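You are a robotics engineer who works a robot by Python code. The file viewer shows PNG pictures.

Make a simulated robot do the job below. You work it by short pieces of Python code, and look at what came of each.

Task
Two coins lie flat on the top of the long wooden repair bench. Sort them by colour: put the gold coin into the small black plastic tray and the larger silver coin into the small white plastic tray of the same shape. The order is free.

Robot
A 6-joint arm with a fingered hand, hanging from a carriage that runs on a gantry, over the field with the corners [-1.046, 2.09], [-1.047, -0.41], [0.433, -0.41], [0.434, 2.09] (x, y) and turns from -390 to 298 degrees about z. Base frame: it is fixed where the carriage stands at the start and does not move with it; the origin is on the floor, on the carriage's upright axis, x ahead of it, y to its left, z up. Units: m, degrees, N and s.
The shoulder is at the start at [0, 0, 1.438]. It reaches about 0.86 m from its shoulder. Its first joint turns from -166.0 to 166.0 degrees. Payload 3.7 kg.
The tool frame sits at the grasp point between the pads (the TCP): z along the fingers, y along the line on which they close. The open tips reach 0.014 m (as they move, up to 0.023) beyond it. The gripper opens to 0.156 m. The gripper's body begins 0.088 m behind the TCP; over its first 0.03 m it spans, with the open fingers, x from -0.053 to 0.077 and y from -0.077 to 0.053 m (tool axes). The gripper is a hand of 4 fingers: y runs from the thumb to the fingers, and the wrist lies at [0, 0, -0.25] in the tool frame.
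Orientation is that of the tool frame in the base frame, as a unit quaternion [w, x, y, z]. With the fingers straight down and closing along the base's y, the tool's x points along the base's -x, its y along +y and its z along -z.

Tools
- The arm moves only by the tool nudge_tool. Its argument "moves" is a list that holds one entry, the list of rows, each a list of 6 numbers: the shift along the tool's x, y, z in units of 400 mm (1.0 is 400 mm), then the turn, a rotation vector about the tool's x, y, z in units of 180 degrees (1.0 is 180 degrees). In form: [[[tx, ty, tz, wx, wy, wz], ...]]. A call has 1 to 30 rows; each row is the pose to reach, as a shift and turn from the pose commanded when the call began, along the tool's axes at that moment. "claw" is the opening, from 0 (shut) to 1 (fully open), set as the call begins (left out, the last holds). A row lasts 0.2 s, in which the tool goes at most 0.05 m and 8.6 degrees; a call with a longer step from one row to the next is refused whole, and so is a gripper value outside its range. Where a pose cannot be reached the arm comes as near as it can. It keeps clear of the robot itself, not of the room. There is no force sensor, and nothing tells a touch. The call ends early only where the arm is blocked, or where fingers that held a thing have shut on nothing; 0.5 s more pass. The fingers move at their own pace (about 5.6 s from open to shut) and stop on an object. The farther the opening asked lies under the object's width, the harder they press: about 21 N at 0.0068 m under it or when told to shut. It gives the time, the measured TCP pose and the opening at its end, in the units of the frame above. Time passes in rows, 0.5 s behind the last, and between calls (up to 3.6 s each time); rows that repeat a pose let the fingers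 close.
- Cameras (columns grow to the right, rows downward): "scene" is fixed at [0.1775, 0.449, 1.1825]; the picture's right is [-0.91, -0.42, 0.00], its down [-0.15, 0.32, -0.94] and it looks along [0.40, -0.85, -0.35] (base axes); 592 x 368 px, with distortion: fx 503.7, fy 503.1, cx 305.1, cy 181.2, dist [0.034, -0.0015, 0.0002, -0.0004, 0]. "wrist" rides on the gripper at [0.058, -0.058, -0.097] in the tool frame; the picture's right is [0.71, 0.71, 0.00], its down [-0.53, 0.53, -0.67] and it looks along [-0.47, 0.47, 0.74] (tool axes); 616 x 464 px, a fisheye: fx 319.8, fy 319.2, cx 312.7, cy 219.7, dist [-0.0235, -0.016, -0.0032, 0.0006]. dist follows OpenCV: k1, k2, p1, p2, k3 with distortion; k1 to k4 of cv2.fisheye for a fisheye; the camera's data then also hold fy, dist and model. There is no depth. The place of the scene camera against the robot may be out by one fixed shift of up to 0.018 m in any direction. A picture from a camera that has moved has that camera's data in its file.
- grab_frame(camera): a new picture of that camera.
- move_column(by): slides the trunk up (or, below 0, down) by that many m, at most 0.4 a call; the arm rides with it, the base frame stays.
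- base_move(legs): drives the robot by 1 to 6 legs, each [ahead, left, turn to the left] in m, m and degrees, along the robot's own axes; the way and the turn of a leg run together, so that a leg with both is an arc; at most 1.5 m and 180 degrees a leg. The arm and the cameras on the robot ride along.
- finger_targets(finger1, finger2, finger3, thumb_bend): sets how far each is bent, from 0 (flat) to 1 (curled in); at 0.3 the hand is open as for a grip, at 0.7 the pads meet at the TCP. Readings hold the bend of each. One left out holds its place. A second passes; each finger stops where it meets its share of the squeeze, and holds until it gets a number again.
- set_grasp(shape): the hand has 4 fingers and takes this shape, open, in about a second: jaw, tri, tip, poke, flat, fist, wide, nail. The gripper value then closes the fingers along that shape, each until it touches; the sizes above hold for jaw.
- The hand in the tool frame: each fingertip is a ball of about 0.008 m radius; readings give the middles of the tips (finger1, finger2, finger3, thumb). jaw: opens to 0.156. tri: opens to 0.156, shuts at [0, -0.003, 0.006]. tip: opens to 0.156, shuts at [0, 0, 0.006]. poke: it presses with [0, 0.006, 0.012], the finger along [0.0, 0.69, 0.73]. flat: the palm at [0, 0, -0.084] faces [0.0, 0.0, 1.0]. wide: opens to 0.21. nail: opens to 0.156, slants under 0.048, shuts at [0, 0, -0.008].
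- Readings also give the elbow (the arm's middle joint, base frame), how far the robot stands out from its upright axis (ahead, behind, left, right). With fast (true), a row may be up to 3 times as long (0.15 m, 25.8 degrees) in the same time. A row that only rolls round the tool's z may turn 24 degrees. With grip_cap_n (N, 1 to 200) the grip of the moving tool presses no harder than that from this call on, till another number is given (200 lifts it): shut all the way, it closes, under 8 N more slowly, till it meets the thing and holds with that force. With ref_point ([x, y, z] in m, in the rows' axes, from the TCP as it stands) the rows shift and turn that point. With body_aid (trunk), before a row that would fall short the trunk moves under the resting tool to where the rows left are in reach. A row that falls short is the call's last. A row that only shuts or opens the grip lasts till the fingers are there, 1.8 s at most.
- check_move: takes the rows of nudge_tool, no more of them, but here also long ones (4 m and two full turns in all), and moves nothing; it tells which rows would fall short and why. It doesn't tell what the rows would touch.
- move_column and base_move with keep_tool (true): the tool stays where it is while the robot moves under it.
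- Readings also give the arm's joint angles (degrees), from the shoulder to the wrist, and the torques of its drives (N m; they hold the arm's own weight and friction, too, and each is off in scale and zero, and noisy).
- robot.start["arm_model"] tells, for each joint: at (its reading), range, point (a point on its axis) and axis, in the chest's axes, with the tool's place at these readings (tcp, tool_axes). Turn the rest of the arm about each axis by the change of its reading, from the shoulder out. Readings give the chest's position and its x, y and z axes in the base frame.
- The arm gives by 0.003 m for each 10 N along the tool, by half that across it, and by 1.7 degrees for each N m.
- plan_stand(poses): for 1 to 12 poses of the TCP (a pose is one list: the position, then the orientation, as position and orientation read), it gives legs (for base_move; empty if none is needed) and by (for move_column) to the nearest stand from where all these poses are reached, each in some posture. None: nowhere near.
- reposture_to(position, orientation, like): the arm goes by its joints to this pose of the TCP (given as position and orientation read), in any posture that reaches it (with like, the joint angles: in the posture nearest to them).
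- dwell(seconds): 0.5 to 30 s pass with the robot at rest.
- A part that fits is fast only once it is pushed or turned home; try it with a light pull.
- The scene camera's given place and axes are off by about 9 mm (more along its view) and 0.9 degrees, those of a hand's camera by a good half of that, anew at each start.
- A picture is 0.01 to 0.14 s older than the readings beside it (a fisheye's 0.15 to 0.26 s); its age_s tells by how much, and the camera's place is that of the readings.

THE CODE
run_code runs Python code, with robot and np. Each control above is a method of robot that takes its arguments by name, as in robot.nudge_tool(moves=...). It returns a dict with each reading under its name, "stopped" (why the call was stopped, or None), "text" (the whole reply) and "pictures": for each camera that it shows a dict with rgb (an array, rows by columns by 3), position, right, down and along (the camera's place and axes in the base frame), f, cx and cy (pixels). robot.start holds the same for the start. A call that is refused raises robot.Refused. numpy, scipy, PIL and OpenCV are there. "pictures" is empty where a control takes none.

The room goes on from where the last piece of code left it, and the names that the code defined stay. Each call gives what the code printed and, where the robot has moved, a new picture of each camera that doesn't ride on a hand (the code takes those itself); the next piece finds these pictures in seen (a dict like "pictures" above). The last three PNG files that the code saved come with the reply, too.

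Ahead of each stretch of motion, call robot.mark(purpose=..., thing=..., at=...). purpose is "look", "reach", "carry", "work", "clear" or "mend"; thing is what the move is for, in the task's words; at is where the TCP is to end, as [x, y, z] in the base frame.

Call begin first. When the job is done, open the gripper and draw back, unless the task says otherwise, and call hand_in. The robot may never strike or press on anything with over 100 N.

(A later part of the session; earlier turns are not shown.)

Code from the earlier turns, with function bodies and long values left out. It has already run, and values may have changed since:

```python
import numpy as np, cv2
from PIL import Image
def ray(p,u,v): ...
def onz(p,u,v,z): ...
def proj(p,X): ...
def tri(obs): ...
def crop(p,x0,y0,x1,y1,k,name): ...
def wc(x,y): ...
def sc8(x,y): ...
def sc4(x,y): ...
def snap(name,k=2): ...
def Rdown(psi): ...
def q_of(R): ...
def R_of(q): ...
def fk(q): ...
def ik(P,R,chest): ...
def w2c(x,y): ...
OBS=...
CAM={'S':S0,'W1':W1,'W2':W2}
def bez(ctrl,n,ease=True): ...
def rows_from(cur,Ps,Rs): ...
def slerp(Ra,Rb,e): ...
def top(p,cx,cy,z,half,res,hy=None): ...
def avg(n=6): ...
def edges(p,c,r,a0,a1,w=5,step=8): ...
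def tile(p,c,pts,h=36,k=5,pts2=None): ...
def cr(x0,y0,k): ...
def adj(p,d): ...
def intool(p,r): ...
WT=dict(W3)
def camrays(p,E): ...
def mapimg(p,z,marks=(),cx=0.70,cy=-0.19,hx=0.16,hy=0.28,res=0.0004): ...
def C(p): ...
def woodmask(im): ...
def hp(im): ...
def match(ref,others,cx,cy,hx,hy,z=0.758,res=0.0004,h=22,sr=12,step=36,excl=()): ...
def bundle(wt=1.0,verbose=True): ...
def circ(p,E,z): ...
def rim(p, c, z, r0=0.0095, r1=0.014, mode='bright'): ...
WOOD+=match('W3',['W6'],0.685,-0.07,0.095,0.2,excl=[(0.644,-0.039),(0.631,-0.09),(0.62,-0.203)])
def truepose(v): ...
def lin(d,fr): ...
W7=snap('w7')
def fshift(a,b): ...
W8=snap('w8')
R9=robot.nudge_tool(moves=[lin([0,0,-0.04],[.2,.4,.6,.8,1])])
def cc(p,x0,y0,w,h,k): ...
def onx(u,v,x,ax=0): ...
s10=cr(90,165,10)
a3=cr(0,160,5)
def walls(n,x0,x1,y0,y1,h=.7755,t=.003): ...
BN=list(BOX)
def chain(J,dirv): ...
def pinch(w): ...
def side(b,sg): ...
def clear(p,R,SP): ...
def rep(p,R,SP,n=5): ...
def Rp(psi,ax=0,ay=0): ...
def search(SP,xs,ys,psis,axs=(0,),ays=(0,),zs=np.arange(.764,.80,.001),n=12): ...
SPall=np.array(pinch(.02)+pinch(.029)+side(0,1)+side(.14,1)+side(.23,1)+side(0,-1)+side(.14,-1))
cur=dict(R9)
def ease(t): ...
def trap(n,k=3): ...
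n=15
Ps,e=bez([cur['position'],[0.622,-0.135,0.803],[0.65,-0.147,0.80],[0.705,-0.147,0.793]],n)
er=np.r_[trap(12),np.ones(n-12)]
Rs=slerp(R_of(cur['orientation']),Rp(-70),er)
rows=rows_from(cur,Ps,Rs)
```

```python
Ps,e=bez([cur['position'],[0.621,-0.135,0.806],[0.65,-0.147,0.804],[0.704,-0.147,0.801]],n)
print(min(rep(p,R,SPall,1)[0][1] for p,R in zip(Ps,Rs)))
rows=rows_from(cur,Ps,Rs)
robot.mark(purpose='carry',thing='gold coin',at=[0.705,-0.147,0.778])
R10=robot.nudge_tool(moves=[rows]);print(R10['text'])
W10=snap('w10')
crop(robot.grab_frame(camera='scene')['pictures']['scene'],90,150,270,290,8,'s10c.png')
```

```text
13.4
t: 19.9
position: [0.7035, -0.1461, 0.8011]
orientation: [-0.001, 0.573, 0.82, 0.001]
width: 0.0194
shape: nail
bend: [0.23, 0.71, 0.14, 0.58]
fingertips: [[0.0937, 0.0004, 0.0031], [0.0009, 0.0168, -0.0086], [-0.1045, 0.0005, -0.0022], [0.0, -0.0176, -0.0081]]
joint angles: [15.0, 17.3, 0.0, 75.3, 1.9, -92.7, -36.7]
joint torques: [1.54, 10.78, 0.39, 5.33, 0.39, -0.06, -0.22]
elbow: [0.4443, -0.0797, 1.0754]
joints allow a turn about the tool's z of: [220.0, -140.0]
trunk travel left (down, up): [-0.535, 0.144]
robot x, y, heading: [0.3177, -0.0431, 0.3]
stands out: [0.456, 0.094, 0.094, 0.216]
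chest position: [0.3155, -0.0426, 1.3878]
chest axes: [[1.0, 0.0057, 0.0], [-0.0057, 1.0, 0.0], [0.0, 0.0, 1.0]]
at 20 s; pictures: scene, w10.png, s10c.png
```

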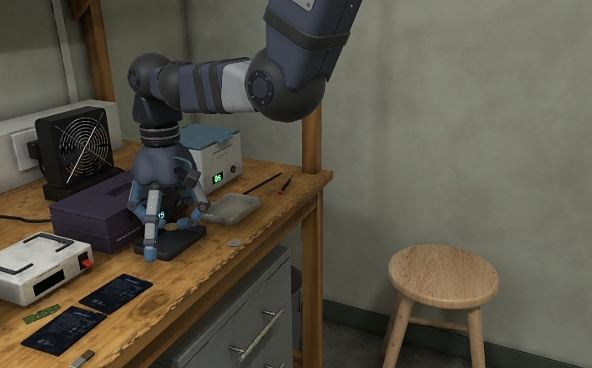

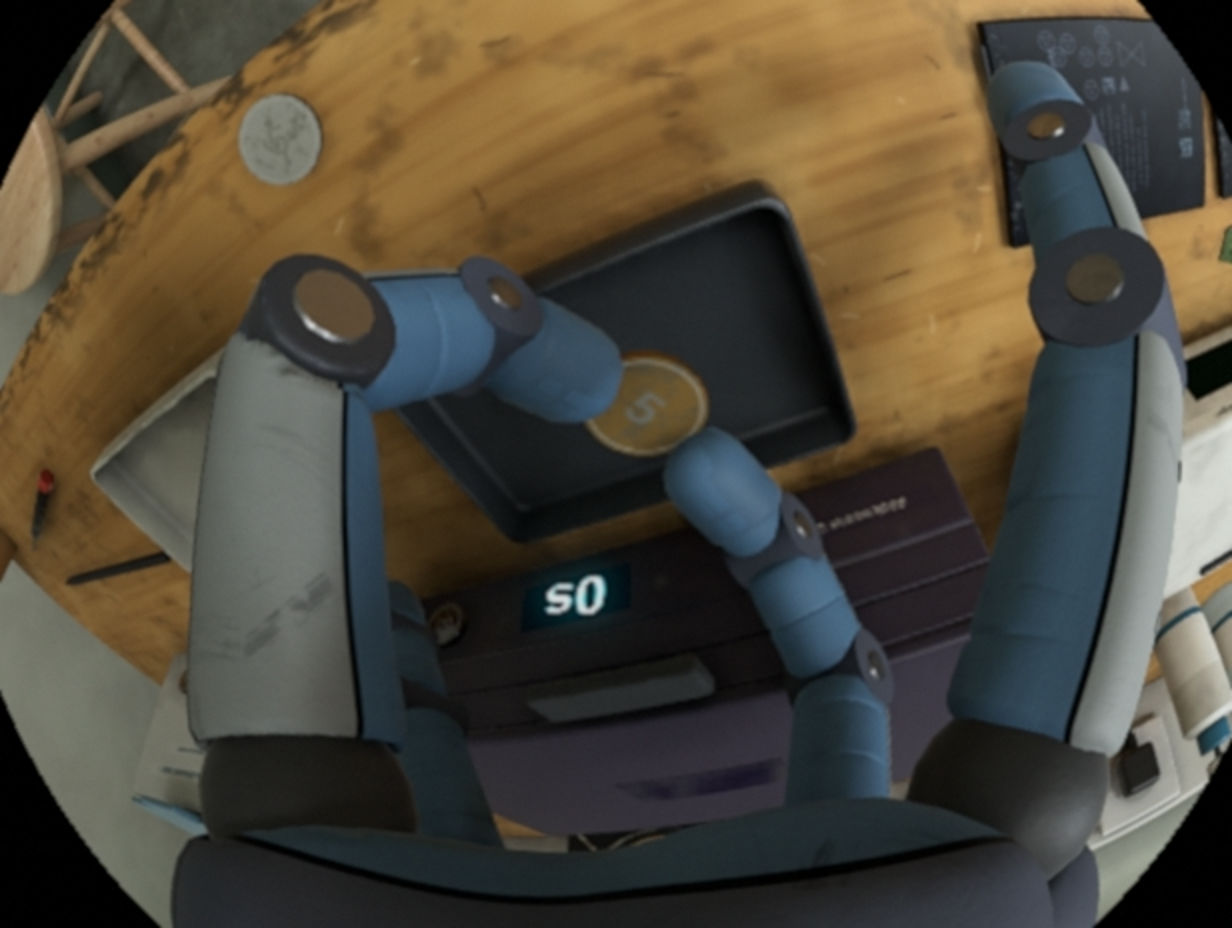

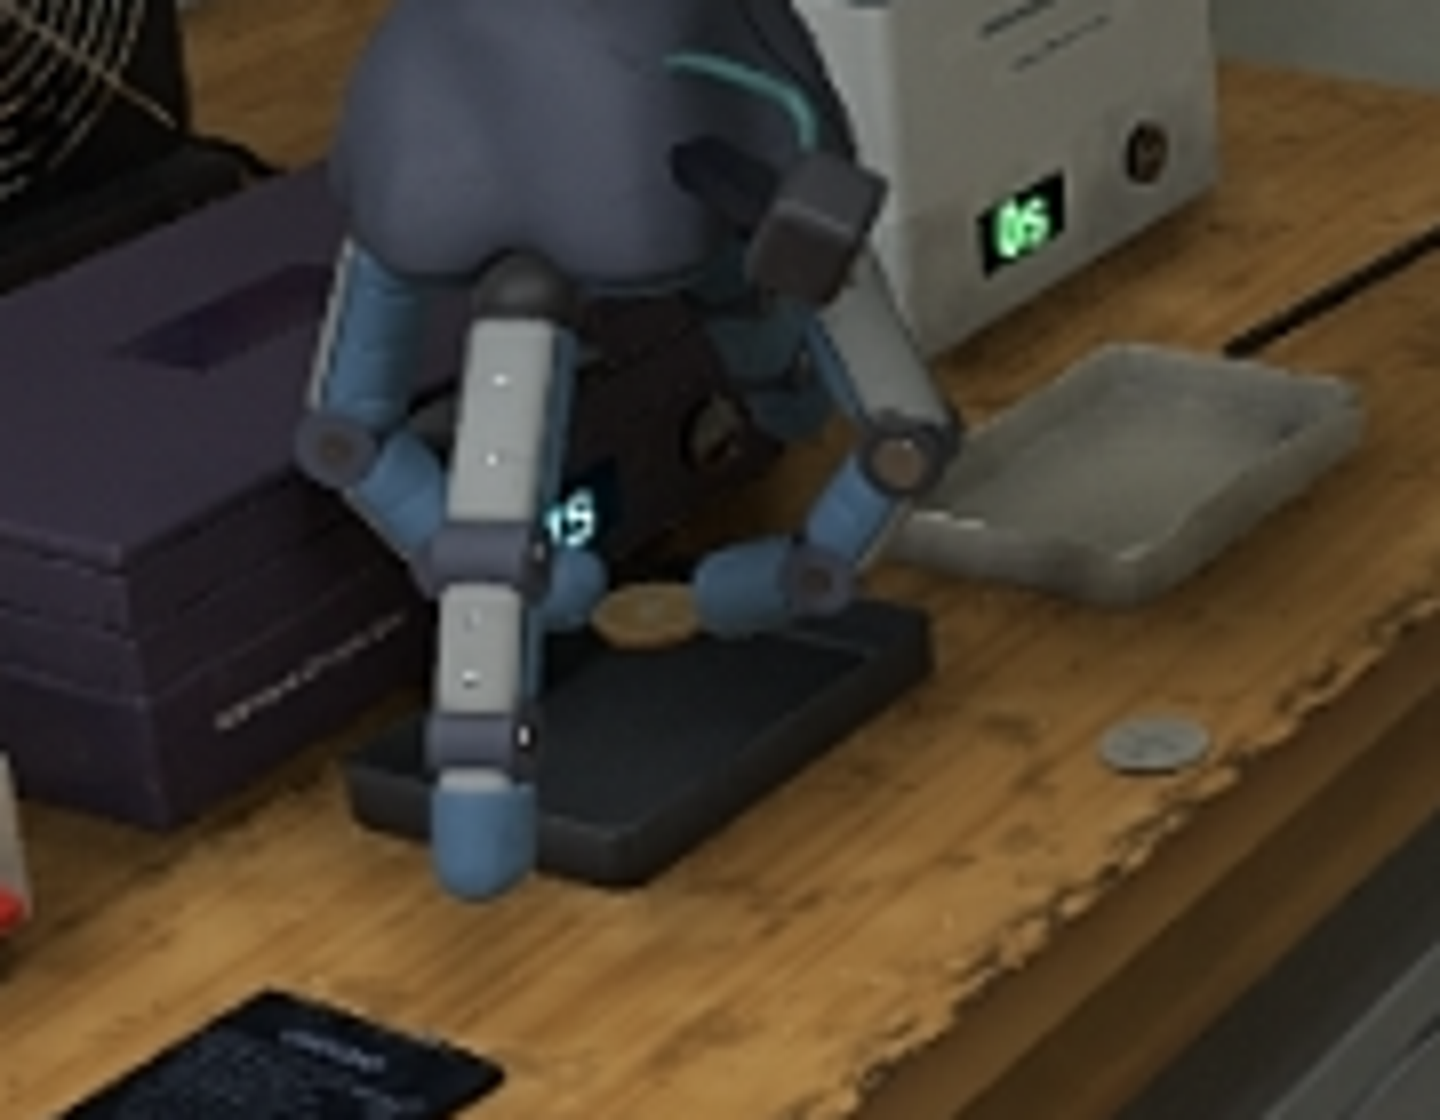

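```python
CAM['W10']=W10
h=lambda u,v:(u/2-.25,v/2-.25)
OBS['silver']['W10']=h(281,139);OBS['blk_fl']['W10']=h(780,203);OBS['button']['W10']=h(447,622)
WOOD+=match('W3',['W9','W10'],0.685,-0.07,0.095,0.2,excl=[(0.644,-0.039),(0.62,-0.203)])
xb,CB,PT=bundle()
c=CB['W10']
print(PT['blk_fl'],PT['wht_fl'],PT['wht_bl'],PT['button'])
print('purple bottom l',tri([(c,*h(937,447)),(CB['S'],*s10(207,892))]),'disp',tri([(c,*h(522,633)),(CB['S'],*s10(772,415)),(CB['W3'],*a3(248,238))]))
print('rim bl',tri([(c,*h(857,437)),(CB['S'],*s10(430,808))]))
p,R=truepose('W10');print(p)
SPo=np.array(pinch(.02)+pinch(.035)+side(0,1)+side(.23,1)+side(0,-1)+side(.14,-1))
print(rep([.7065,-.147,.777],Rp(-70),SPo,7))
Image.fromarray(mapimg(c,0.7745,[(.7065,-.147,-70)])).save('m.png')
```

```text
cost 98.21232998821652 661 wrist [-0.0026  0.0028  0.0021 -0.0024 -0.0101  0.0001] r 0.0086 Z 0.76 0.0005
W1 [-0.      0.0002 -0.    ]
W2 [ 0.0002 -0.0001  0.0001]
W3 [-0.0012 -0.0009  0.0016]
W4 [-0.0005 -0.0006 -0.0004]
W5 [0.0012 0.0004 0.0011]
W6 [0.0002 0.0007 0.0001]
W9 [ 0.0003  0.0001 -0.002 ]
W10 [-0.0012  0.0007  0.0006]
gold [ 0.6437 -0.0394  0.7611]
silver [ 0.6202 -0.2031  0.7611]
[ 0.68552095 -0.10704778  0.77298426] [ 0.65822906 -0.2574714   0.77521022] [ 0.73062349 -0.25774604  0.77587281] [ 0.77683962 -0.25702616  0.7834275 ]
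purple bottom l (array([ 0.78123728, -0.08171026,  0.7660321 ]), [np.float64(0.0001641459811600772), np.float64(0.00016414598115987143)]) disp (array([ 0.77528176, -0.2215765 ,  0.79513976]), [np.float64(0.0006381092198648341), np.float64(0.0004677713782453831), np.float64(0.00024625244083059124)])
rim bl (array([ 0.7558161 , -0.10670353,  0.77495841]), [np.float64(0.0006036486768111535), np.float64(0.0006036486768111281)])
[ 0.70256184 -0.14621185  0.80192302]
[('blkF', 0.9), ('bat', 5.0), ('whtL', 5.5), ('whtB', 5.5), ('purple', 5.6), ('bench', 5.8), ('blkB', 10.7)]
at 20 s; pictures: m.png
```

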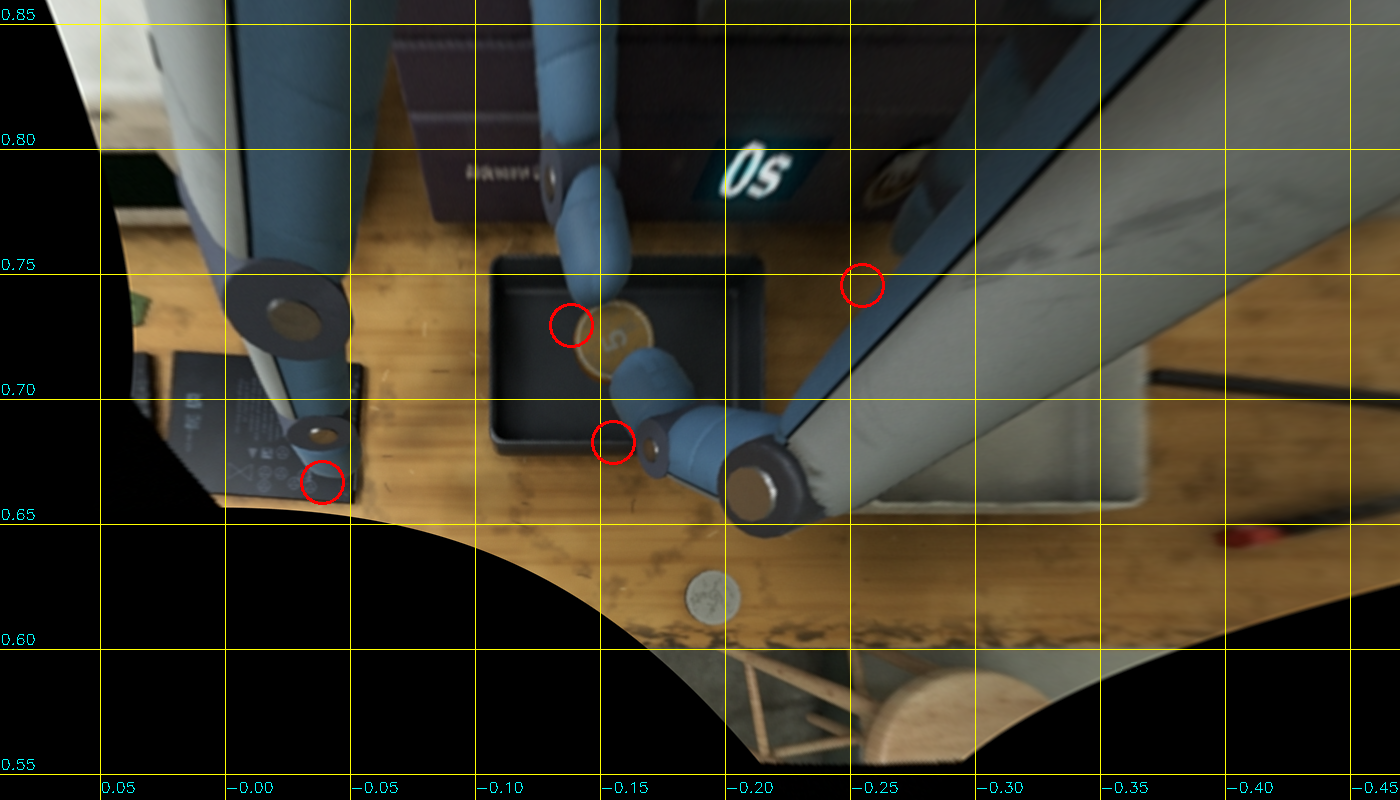

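```python
cur=dict(R10);cur['position']=np.array([0.703,-0.1463,0.8015])
Ps,e=bez([cur['position'],[0.7055,-0.1465,0.7775]],5)
R11=robot.nudge_tool(moves=[rows_from(cur,Ps,[R_of(cur['orientation'])]*5)]);print(R11['text'])
W11=snap('w11')
if R11['stopped'] is None:
    robot.mark(purpose='clear',thing='gold coin',at=[0.7055,-0.1465,0.7775])
    R12=robot.nudge_tool(moves=[[[0,0,0,0,0,0]]],claw=0.035/0.156);print(R12['text'])
    W12=snap('w12')
```

```text
t: 21.2
position: [0.7052, -0.1465, 0.7763]
orientation: [-0.001, 0.572, 0.82, 0.001]
width: 0.0177
shape: nail
bend: [0.23, 0.71, 0.14, 0.59]
fingertips: [[0.0937, 0.0004, 0.0031], [-0.0001, 0.0165, -0.0073], [-0.1045, 0.0005, -0.0022], [0.0, -0.0176, -0.0081]]
joint angles: [15.6, 18.3, 0.0, 68.3, -1.6, -86.8, -33.8]
joint torques: [1.97, 11.43, 0.12, 5.29, 0.23, -0.04, -0.19]
elbow: [0.4516, -0.081, 1.0762]
joints allow a turn about the tool's z of: [210.0, -150.0]
trunk travel left (down, up): [-0.535, 0.144]
robot x, y, heading: [0.3177, -0.0431, 0.3]
stands out: [0.458, 0.094, 0.094, 0.217]
chest position: [0.3155, -0.0427, 1.3878]
chest axes: [[1.0, 0.0057, 0.0], [-0.0057, 1.0, 0.0], [0.0, 0.0, 1.0]]
t: 22.9
position: [0.7053, -0.1466, 0.7765]
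orientation: [-0.001, 0.572, 0.82, 0.001]
width: 0.0337
shape: nail
bend: [0.05, 0.66, 0.06, 0.55]
fingertips: [[0.1139, 0.0004, -0.0116], [-0.0003, 0.0251, -0.0063], [-0.1117, 0.0003, -0.0096], [0.0005, -0.0262, -0.0072]]
joint angles: [15.7, 18.3, 0.0, 68.4, -1.8, -86.8, -33.7]
joint torques: [1.82, 10.99, 0.07, 5.23, 0.35, -0.06, -0.16]
elbow: [0.4516, -0.081, 1.0762]
joints allow a turn about the tool's z of: [210.0, -150.0]
trunk travel left (down, up): [-0.535, 0.144]
robot x, y, heading: [0.3177, -0.0431, 0.3]
stands out: [0.464, 0.094, 0.094, 0.225]
chest position: [0.3155, -0.0426, 1.3878]
chest axes: [[1.0, 0.0057, 0.0], [-0.0057, 1.0, 0.0], [0.0, 0.0, 1.0]]
at 23 s; pictures: scene, w11.png, w12.png
```

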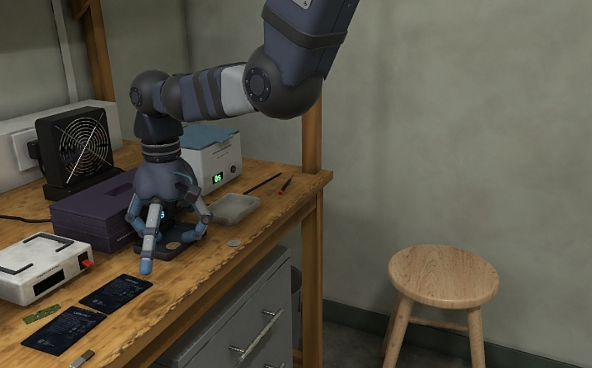

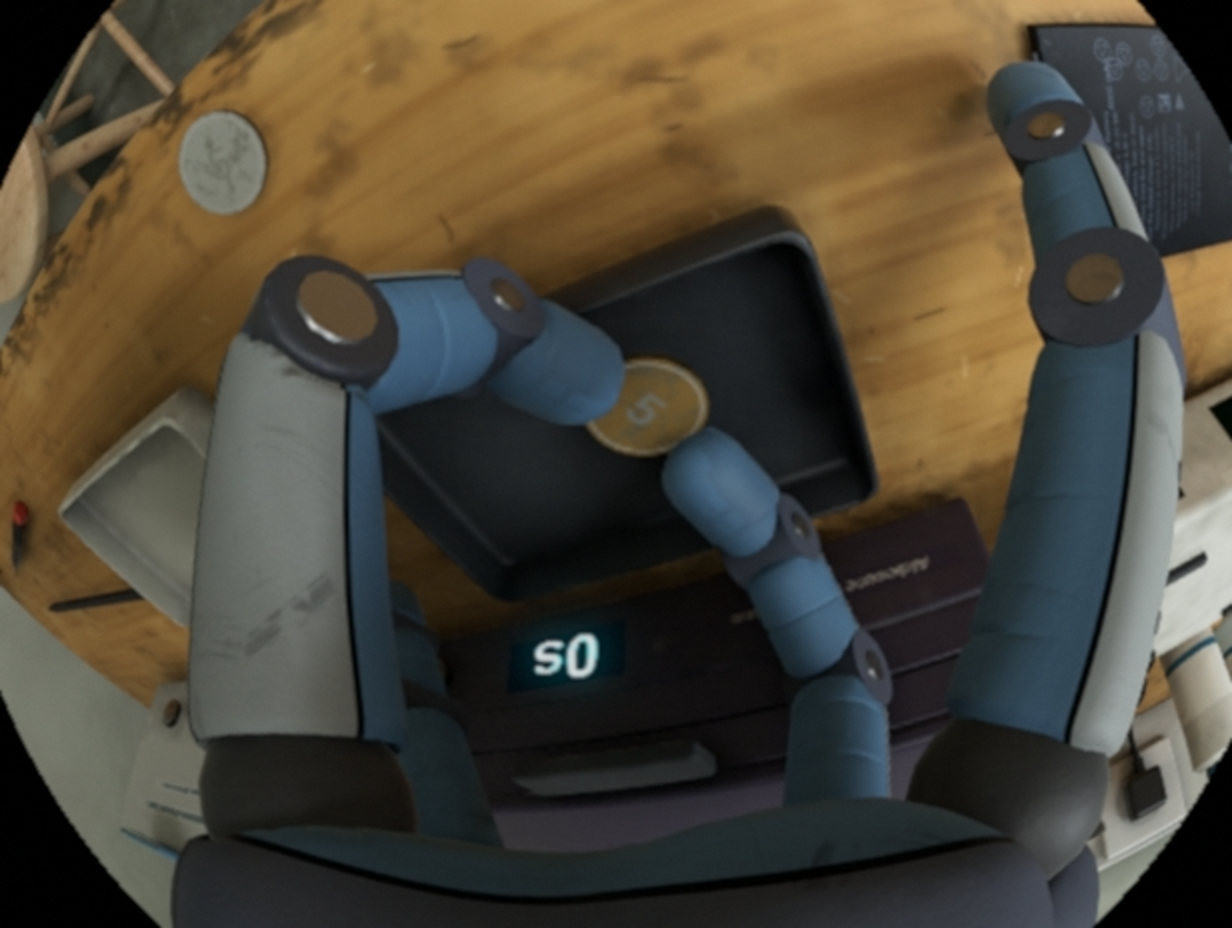

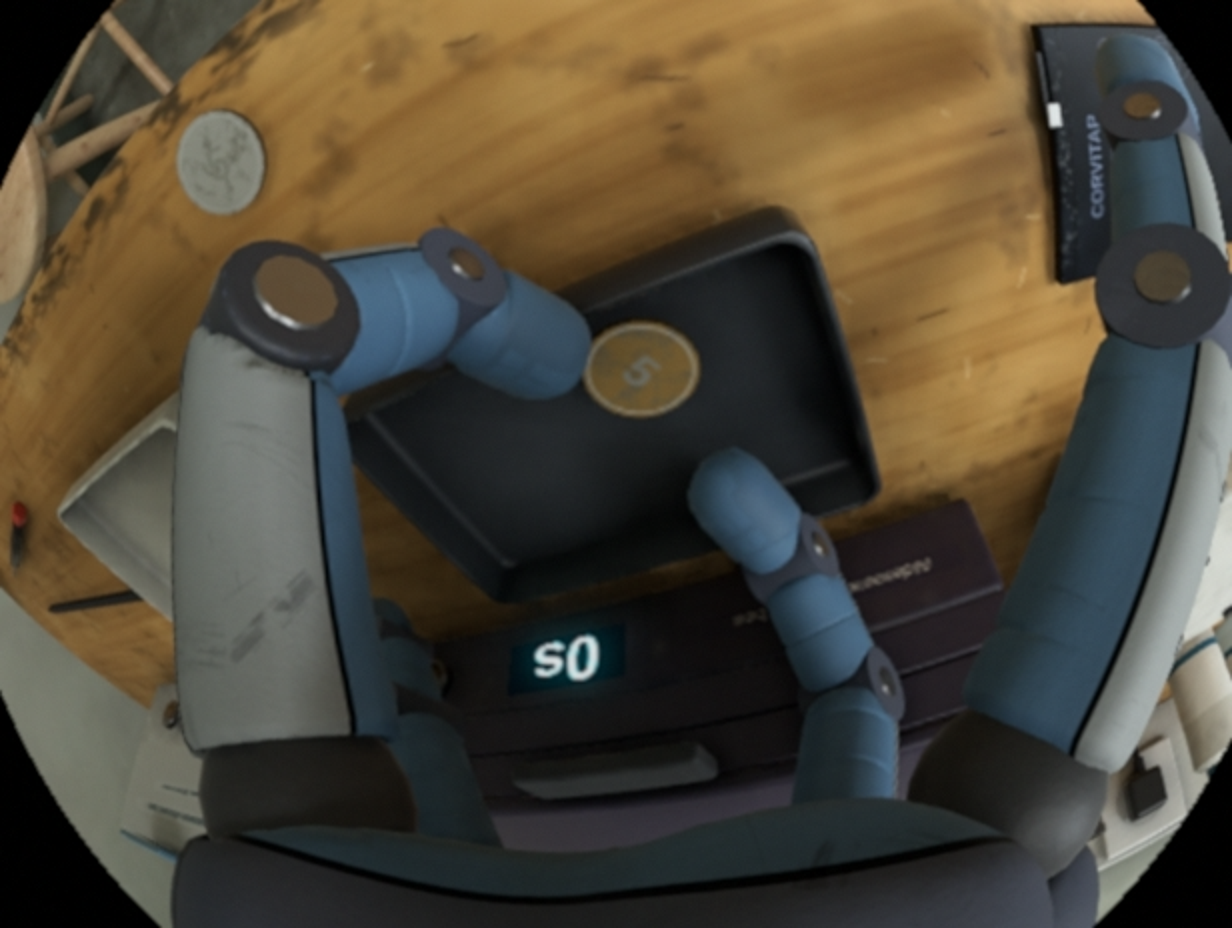

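```python
c12=C(W12)
E=rim(c12,onz(c12,*h(221,162),.7615),.7615);print(circ(c12,E,.7615))
E=rim(CB['W10'],(0.6202,-0.2031),.7615);print(circ(CB['W10'],E,.7615))
SPf=np.array(pinch(.035)+side(0,1)+side(0,-1)+side(.06,-1))
for psi in (-14,-16,-18,-20): print(psi,rep([.6202,-.2031,.759],Rp(psi),np.vstack([SPf,side(.14,-1)]),4))
cur=dict(R12);cur['position']=np.array([0.7053,-0.1465,0.777])
n=15
Ps,e=bez([cur['position'],[0.703,-0.147,0.805],[0.63,-0.15,0.795],[0.617,-0.203,0.80],[0.6202,-0.2031,0.80],[0.6202,-0.2031,0.7655]],n)
er=np.r_[np.zeros(3),trap(9,2),np.ones(3)]
Rs=slerp(R_of(cur['orientation']),Rp(-17),er)
for p,R,x in zip(Ps,Rs,er): print(p.round(3),round(-70+53*x),rep(p,R,SPf,3))
rows=rows_from(cur,Ps,Rs)
print(robot.check_move(moves=[rows])['text'], np.abs(np.diff(np.array(rows)[:,5])).max()*180)
```

```text
(array([ 0.6191, -0.2035,  0.0119]), np.float64(0.0002))
(array([ 0.6199, -0.2037,  0.012 ]), np.float64(0.0003))
-14 [('bench', -6.7), ('blkR', 1.4), ('blkfloor', 3.5), ('whtB', 15.5)]
-16 [('bench', -6.7), ('blkR', 4.5), ('blkfloor', 6.9), ('whtB', 11.6)]
-18 [('bench', -6.7), ('blkR', 7.5), ('whtL', 7.8), ('whtB', 7.8)]
-20 [('bench', -6.7), ('whtL', 4.0), ('whtB', 4.1), ('whtfloor', 6.2)]
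[ 0.705 -0.147  0.778] -70 [('blkF', 2.4), ('whtB', 6.7), ('whtL', 6.7)]
[ 0.703 -0.147  0.783] -70 [('blkF', 6.6), ('purple', 8.7), ('whtL', 8.8)]
[ 0.698 -0.147  0.788] -70 [('whtL', 11.6), ('whtB', 11.6), ('blkF', 12.7)]
[ 0.69  -0.149  0.792] -67 [('whtL', 15.4), ('whtB', 15.4), ('blkF', 19.9)]
[ 0.679 -0.152  0.795] -60 [('whtL', 18.8), ('whtB', 18.8), ('blkF', 22.6)]
[ 0.667 -0.157  0.796] -53 [('blkF', 20.3), ('whtB', 21.2), ('whtL', 21.2)]
[ 0.654 -0.164  0.797] -47 [('whtL', 22.6), ('whtB', 22.6), ('blkF', 22.7)]
[ 0.642 -0.172  0.798] -40 [('whtL', 23.3), ('whtB', 23.4), ('blkF', 29.5)]
[ 0.632 -0.182  0.797] -34 [('whtL', 23.0), ('whtB', 23.5), ('blkR', 30.8)]
[ 0.624 -0.192  0.795] -27 [('whtL', 21.2), ('whtB', 22.0), ('blkR', 28.7)]
[ 0.621 -0.2    0.788] -20 [('whtL', 17.3), ('whtB', 18.0), ('blkR', 21.6)]
[ 0.62  -0.203  0.779] -17 [('blkR', 13.3), ('whtL', 14.1), ('whtB', 14.5)]
[ 0.62  -0.203  0.771] -17 [('bench', 10.9), ('blkR', 11.1), ('whtL', 11.2)]
[ 0.62  -0.203  0.767] -17 [('bench', 6.5), ('whtB', 9.9), ('whtL', 9.9)]
[ 0.62  -0.203  0.766] -17 [('bench', 4.9), ('blkR', 9.7), ('whtL', 9.7)]
every row is in reach
fingertips at the last pose, as now bent (base frame): [[0.512, -0.169, 0.776], [0.628, -0.179, 0.772], [0.727, -0.236, 0.774], [0.613, -0.228, 0.773]] 6.599526360278673
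at 23 s; pictures: scene
```

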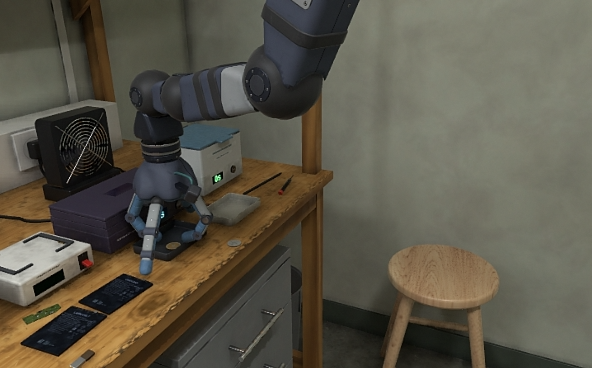

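```python
robot.mark(purpose='reach',thing='silver coin',at=[0.620,-0.2034,0.759])
Ps,e=bez([cur['position'],[0.703,-0.147,0.805],[0.63,-0.15,0.795],[0.617,-0.203,0.80],[0.620,-0.2034,0.80],[0.620,-0.2034,0.7660]],n)
Rs=slerp(R_of(cur['orientation']),Rp(-17.5),er)
R13=robot.nudge_tool(moves=[rows_from(cur,Ps,Rs)]);print(R13['text'])
W13=snap('w13')
```

```text
t: 26.2
position: [0.6186, -0.2042, 0.7663]
orientation: [-0.001, 0.155, 0.988, 0.001]
width: 0.0337
shape: nail
bend: [0.05, 0.66, 0.05, 0.55]
fingertips: [[0.1139, 0.0004, -0.0116], [-0.0003, 0.0251, -0.0063], [-0.1132, -0.0005, -0.0091], [0.0005, -0.0262, -0.0072]]
joint angles: [28.7, 7.6, 0.0, 81.4, -1.8, -89.1, -98.6]
joint torques: [1.23, 8.3, 0.35, 5.72, 0.42, 0.03, -0.28]
elbow: [0.3876, -0.0791, 1.0593]
joints allow a turn about the tool's z of: [290.0, -90.0]
trunk travel left (down, up): [-0.535, 0.144]
robot x, y, heading: [0.3177, -0.0431, 0.3]
stands out: [0.423, 0.094, 0.094, 0.239]
chest position: [0.3154, -0.0426, 1.3878]
chest axes: [[1.0, 0.0057, 0.0], [-0.0057, 1.0, 0.0], [0.0, 0.0, 1.0]]
at 26 s; pictures: scene, w13.png
```

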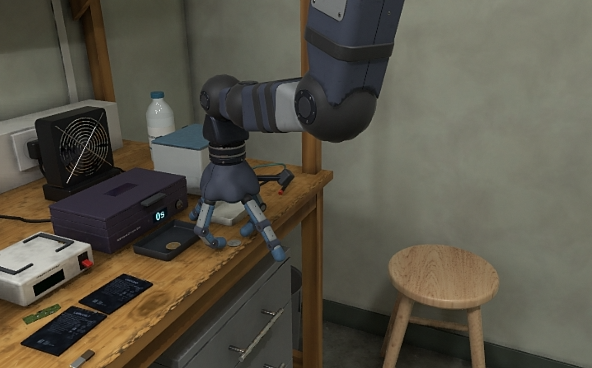

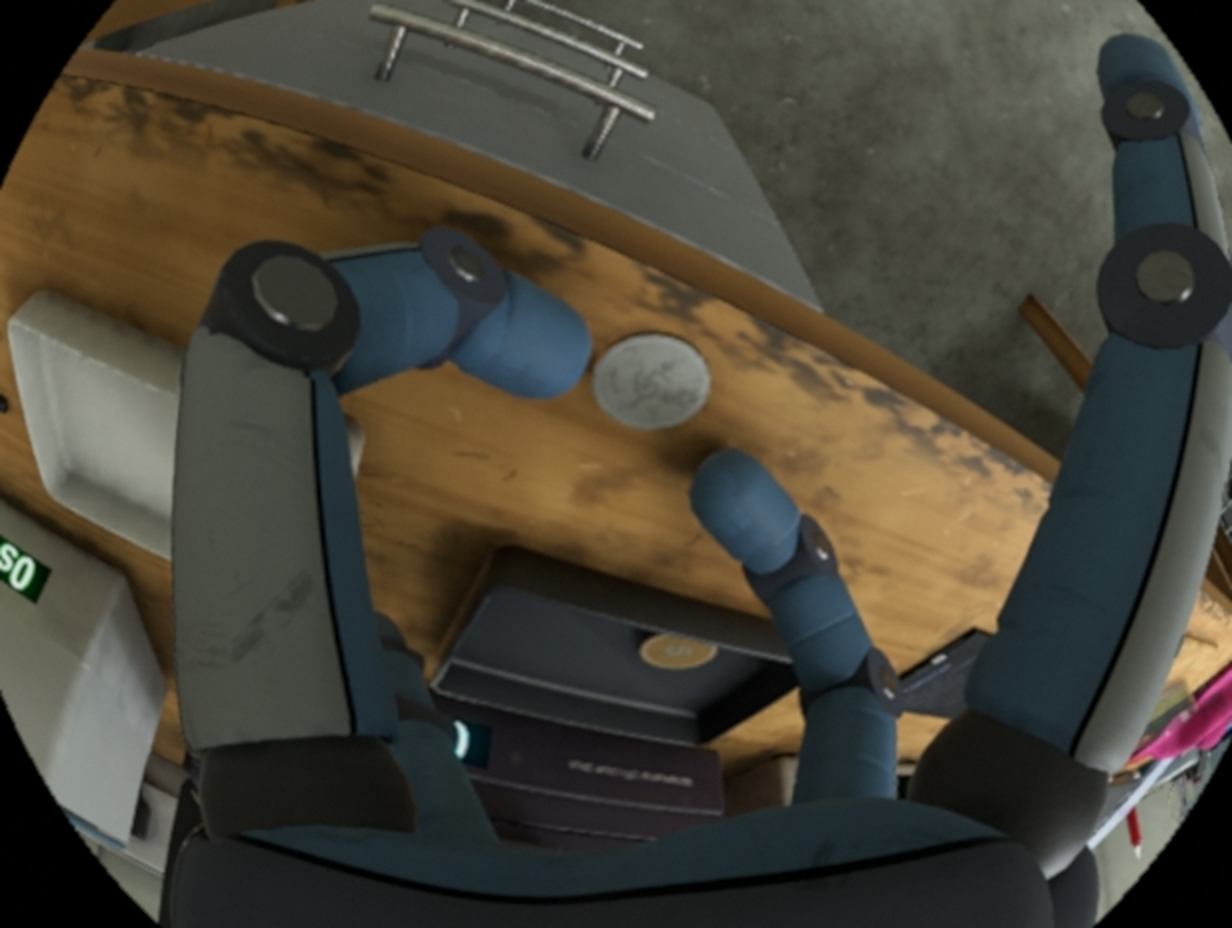

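```python
CAM['W13']=W13;CAM['W7']=W7
w=match('W3',['W13','W7'],0.685,-0.12,0.095,0.2,excl=[(0.644,-0.039),(0.631,-0.09),(0.62,-0.203)],step=28);print(len(w));WOOD+=w
w=match('W10',['W13'],0.66,-0.2,0.07,0.2,excl=[(0.62,-0.203)],step=28);print(len(w));WOOD+=w
xb,CB,PT=bundle()
for v,c0 in(('W6',(0.6326,-0.0905)),('W7',(0.6326,-0.0905)),('W13',(0.6195,-0.2034))):
    E=rim(CB[v],c0,xb[13]+.0019);c,err=circ(CB[v],E,xb[13]+.0019)
    p,R=truepose(v);print(v,c,err,p.round(4),R.apply([0,0,1]).round(4),'coin in tool',R.inv().apply(np.r_[c[:2],xb[13]]-p).round(4))
print(rep(p-[0,0,.007],R,SPf))
Image.fromarray(tile(W13,(321,205),E,h=90,k=5)).save('t.png')
```

```text
45
10
cost 122.0795823202661 799 wrist [-0.0027  0.0028  0.0021 -0.0028 -0.0095  0.0005] r 0.0086 Z 0.7597 0.0005
W1 [-0.0001  0.0001 -0.0003]
W2 [ 0.0001 -0.0001 -0.    ]
W3 [-0.0014 -0.001   0.0014]
W4 [-0.0006 -0.0005 -0.0006]
W5 [0.0011 0.0006 0.0009]
W6 [ 0.0001  0.0009 -0.0002]
W9 [ 0.0002  0.0002 -0.0024]
W10 [-0.0013  0.0007  0.0004]
W13 [0.0009 0.0004 0.0027]
W7 [ 0.0016 -0.0014 -0.0001]
gold [ 0.6436 -0.0392  0.7608]
silver [ 0.62   -0.203   0.7608]
W6 [ 0.6329 -0.0905  0.0119] 0.0004 [ 0.633  -0.0895  0.7652] [ 0.0014  0.0035 -1.    ] coin in tool [ 0.0002 -0.001   0.0055]
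W7 [ 0.6329 -0.0901  0.012 ] 0.0003 [ 0.6324 -0.0914  0.7595] [ 0.0012  0.0019 -1.    ] coin in tool [-0.0007  0.0012 -0.0001]
W13 [ 0.6197 -0.2032  0.012 ] 0.0002 [ 0.6207 -0.2039  0.7676] [-2.1e-03  2.0e-04 -1.0e+00] coin in tool [0.0011 0.0004 0.0079]
[('bench', -0.2), ('whtB', 6.9), ('whtL', 6.9), ('whtfloor', 9.3), ('blkR', 10.9)]
at 26 s; pictures: t.png
```

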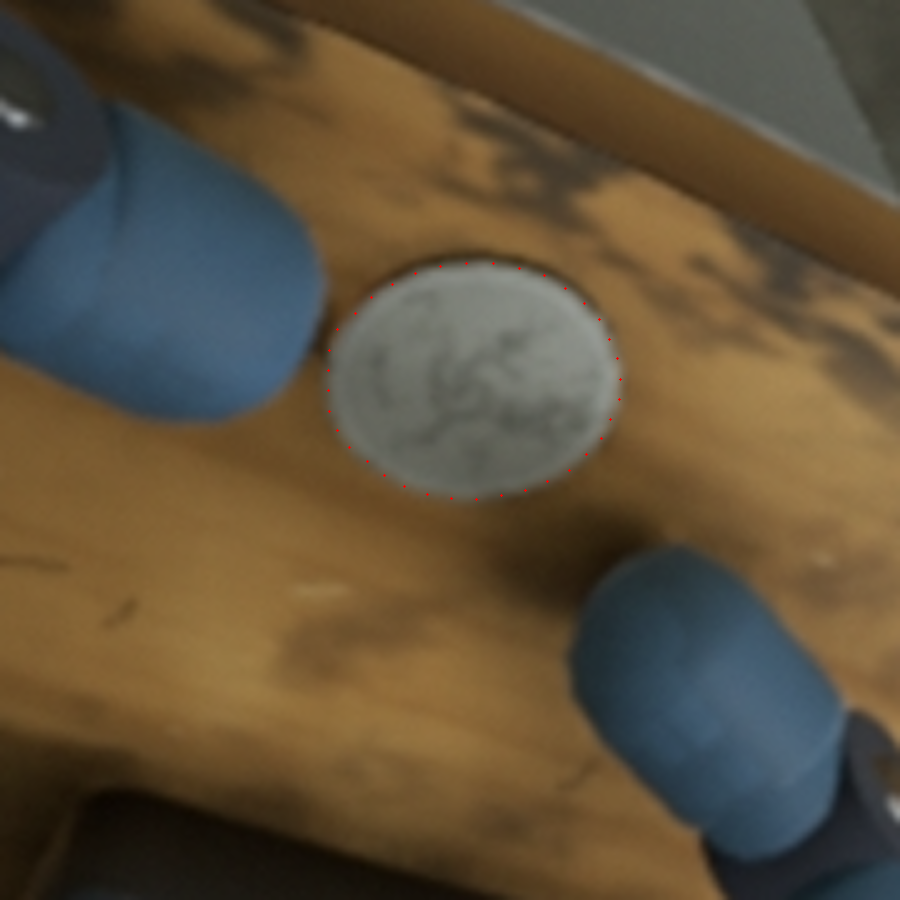

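```python
R14=robot.nudge_tool(moves=[lin([0.0014,0.0003,0.0086],[.45,.85,1])]);print(R14['text'])
W14=snap('w14');print(fshift(W13,W14))
wt=adj(WT,xb[:6])
def coin_tool(p,r=.012):
    q=dict(wt);q['rgb']=p['rgb'];E=rim(q,(0,0),-.0019)
    c,err=circ(q,E,-.0019);k=r/c[2];return (wt['position']+(np.r_[c[:2],-.0019]-wt['position'])*k).round(4),c,err
print(coin_tool(W7),coin_tool(W14))
```

```text
t: 27.1
position: [0.6191, -0.203, 0.7603]
orientation: [0.0, 0.155, 0.988, 0.0]
width: 0.0349
shape: nail
bend: [0.05, 0.66, 0.05, 0.55]
fingertips: [[0.1139, 0.0004, -0.0116], [-0.0002, 0.0244, -0.0079], [-0.1132, -0.0005, -0.0091], [-0.0003, -0.0245, -0.008]]
joint angles: [28.2, 7.6, 0.0, 79.9, 0.3, -87.5, -100.2]
joint torques: [1.12, 6.18, 0.11, 4.6, 0.39, -0.07, -0.25]
elbow: [0.3854, -0.0805, 1.0568]
joints allow a turn about the tool's z of: [280.0, -80.0]
trunk travel left (down, up): [-0.535, 0.144]
robot x, y, heading: [0.3177, -0.0431, 0.3]
stands out: [0.423, 0.094, 0.094, 0.239]
chest position: [0.3156, -0.0427, 1.3879]
chest axes: [[1.0, 0.0057, 0.0002], [-0.0057, 1.0, -0.0001], [-0.0002, 0.0001, 1.0]]
[[0.2, 0.2], [0.2, 0.2], [0.4, 0.2], [0.2, 0.2]]
(array([-0.0008,  0.0013, -0.0019]), array([-0.0008,  0.0013,  0.012 ]), np.float64(0.0003)) (array([ 0.0009,  0.0006, -0.0011]), array([0.0013, 0.0001, 0.0119]), np.float64(0.0003))
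at 27 s; pictures: scene, w14.png
```

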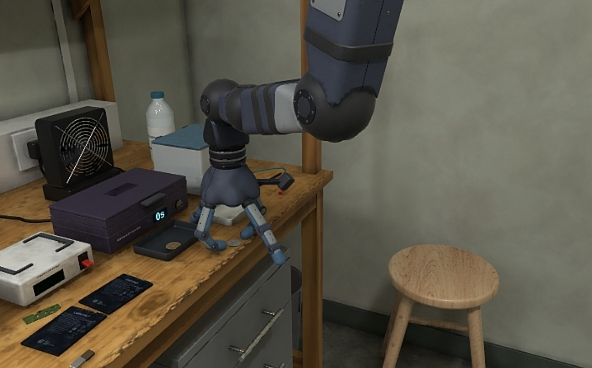

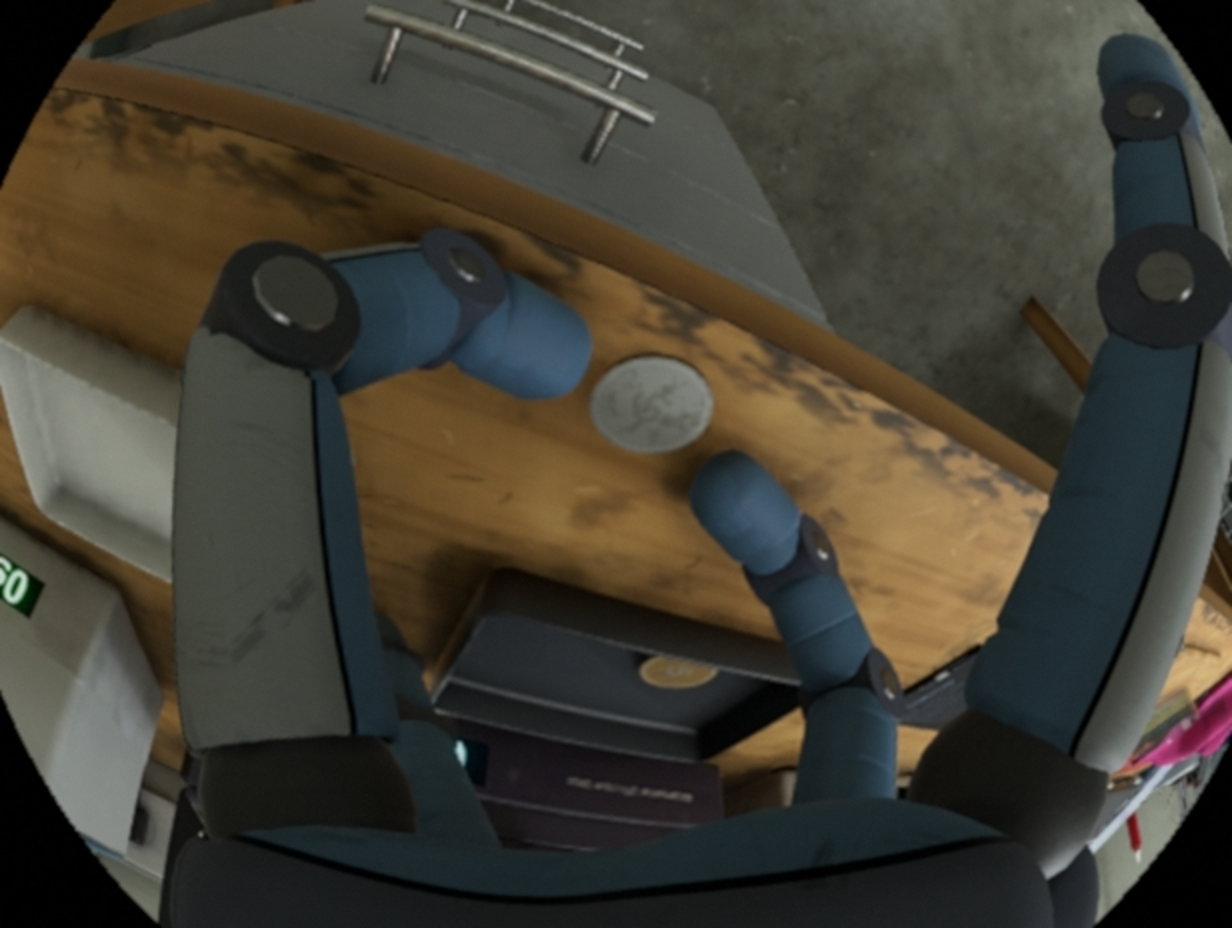

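```python
CAM['W14']=W14
w=match('W13',['W14'],0.66,-0.2,0.07,0.2,z=.7597,excl=[(0.62,-0.203)],step=24);print(len(w));WOOD+=w
w=match('W6',['W7'],0.66,-0.1,0.07,0.2,z=.7597,excl=[(0.6326,-0.09),(0.62,-0.203)],step=24);print(len(w));WOOD+=w
xb,CB,PT=bundle(verbose=False)
for v in('W7','W13','W14'):
    p,R=truepose(v);print(v,p.round(4),R.apply([0,0,1]).round(4))
Image.fromarray(np.vstack([np.hstack([cc(p,170,100,260,260,3) for p in (W13,W14)])])).save('t.png')
d=np.abs(W14['rgb'].astype(float)-W13['rgb']).mean(2)
Image.fromarray(np.clip(d*8,0,255).astype(np.uint8)).resize((1232,928)).save('diff.png')
```

```text
35
32
cost 140.61414572261347 939 wrist [-0.0027  0.0028  0.0021 -0.0025 -0.0096  0.0008] r 0.0086 Z 0.7596 0.0004
W7 [ 0.6322 -0.0914  0.7595] [ 0.0014  0.0023 -1.    ]
W13 [ 0.6204 -0.2039  0.7676] [-0.0016 -0.     -1.    ]
W14 [ 0.6202 -0.204   0.7604] [ 8.e-04 -4.e-04 -1.e+00]
at 27 s; pictures: t.png, diff.png
```

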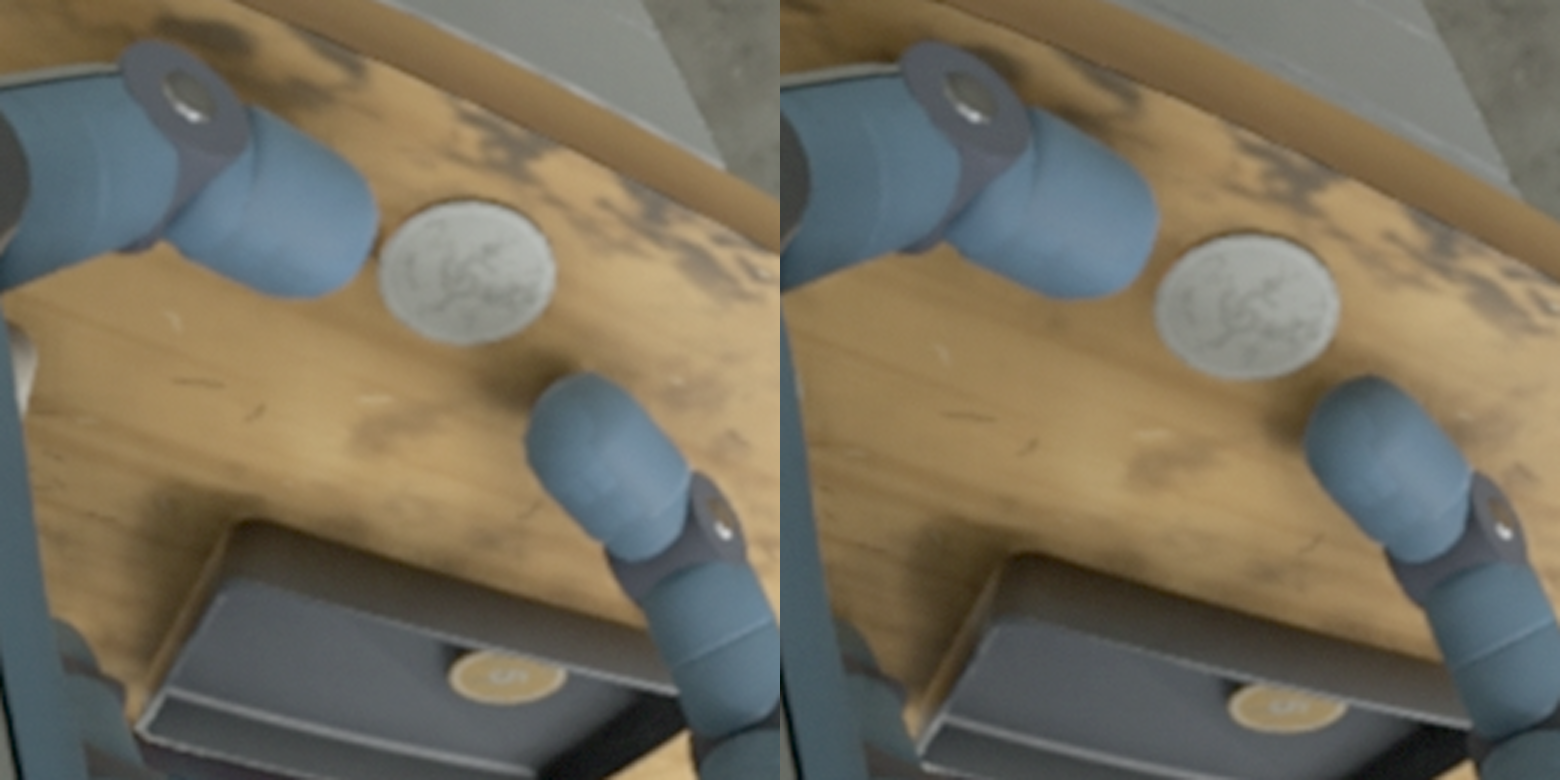

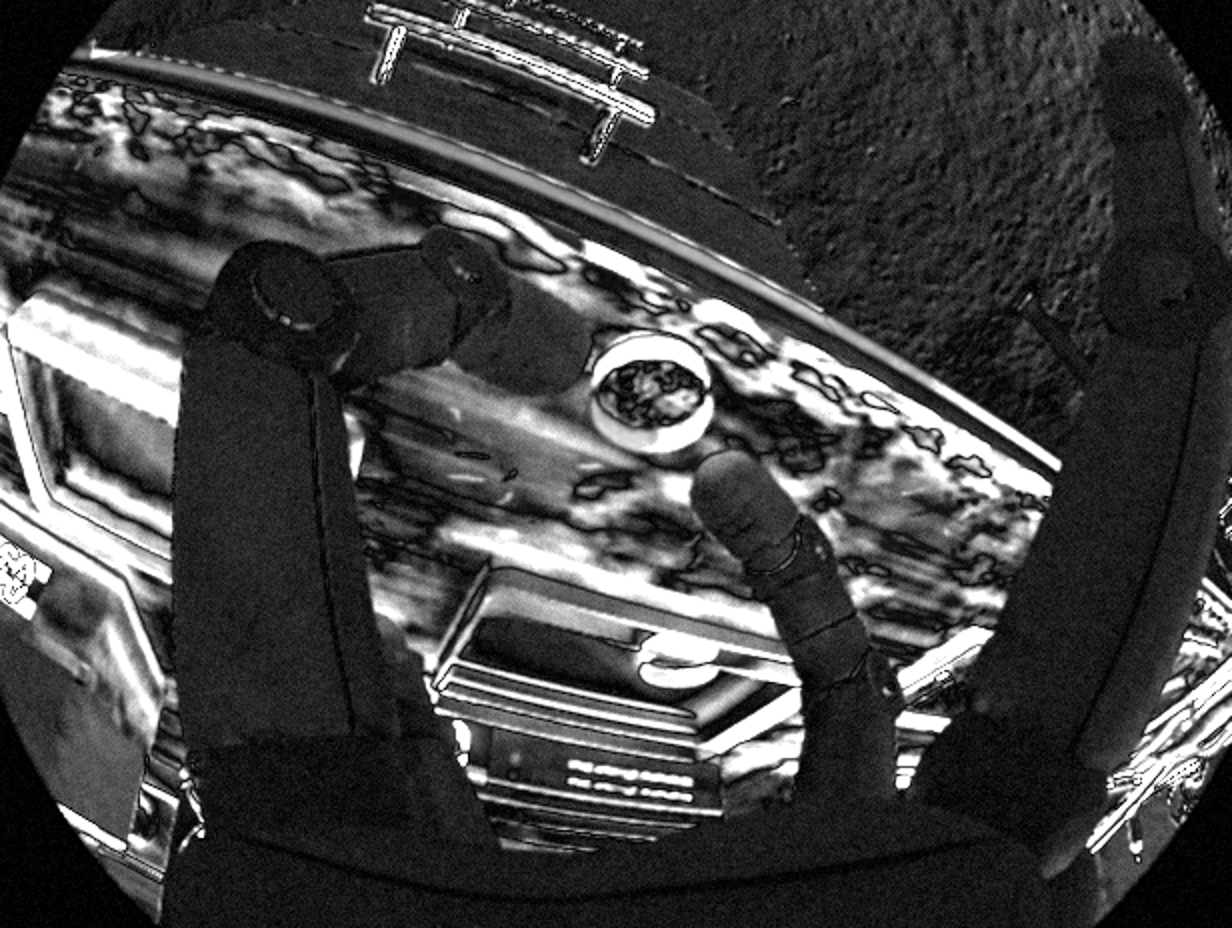

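```python
R15=robot.nudge_tool(moves=[[[0,0,0,0,0,0]]],claw=0,grip_cap_n=5);print(R15['text'])
W15=snap('w15');print(coin_tool(W8),coin_tool(W15))
```

```text
t: 28.8
position: [0.6209, -0.204, 0.7598]
orientation: [0.005, 0.155, 0.988, -0.002]
width: 0.0188
shape: nail
bend: [0.12, 0.71, 0.1, 0.59]
fingertips: [[0.1061, 0.0, -0.0038], [0.0001, 0.0174, -0.0075], [-0.1073, -0.0002, -0.0046], [0.0005, -0.0168, -0.0078]]
joint angles: [28.2, 7.3, 0.0, 80.3, 0.0, -87.1, -100.0]
joint torques: [1.77, 5.33, 0.24, 3.96, 0.27, -0.63, -0.19]
elbow: [0.3826, -0.078, 1.0554]
joints allow a turn about the tool's z of: [280.0, -80.0]
trunk travel left (down, up): [-0.535, 0.144]
robot x, y, heading: [0.3177, -0.0431, 0.3]
stands out: [0.419, 0.094, 0.094, 0.234]
chest position: [0.3158, -0.0428, 1.3878]
chest axes: [[1.0, 0.0057, 0.0004], [-0.0057, 1.0, -0.0001], [-0.0004, 0.0001, 1.0]]
(array([-0.0004, -0.0005, -0.0019]), array([-0.0004, -0.0005,  0.012 ]), np.float64(0.0019)) (array([ 0.0011, -0.0004, -0.0027]), array([0.0007, 0.0001, 0.0121]), np.float64(0.0019))
at 29 s; pictures: scene, w15.png
```

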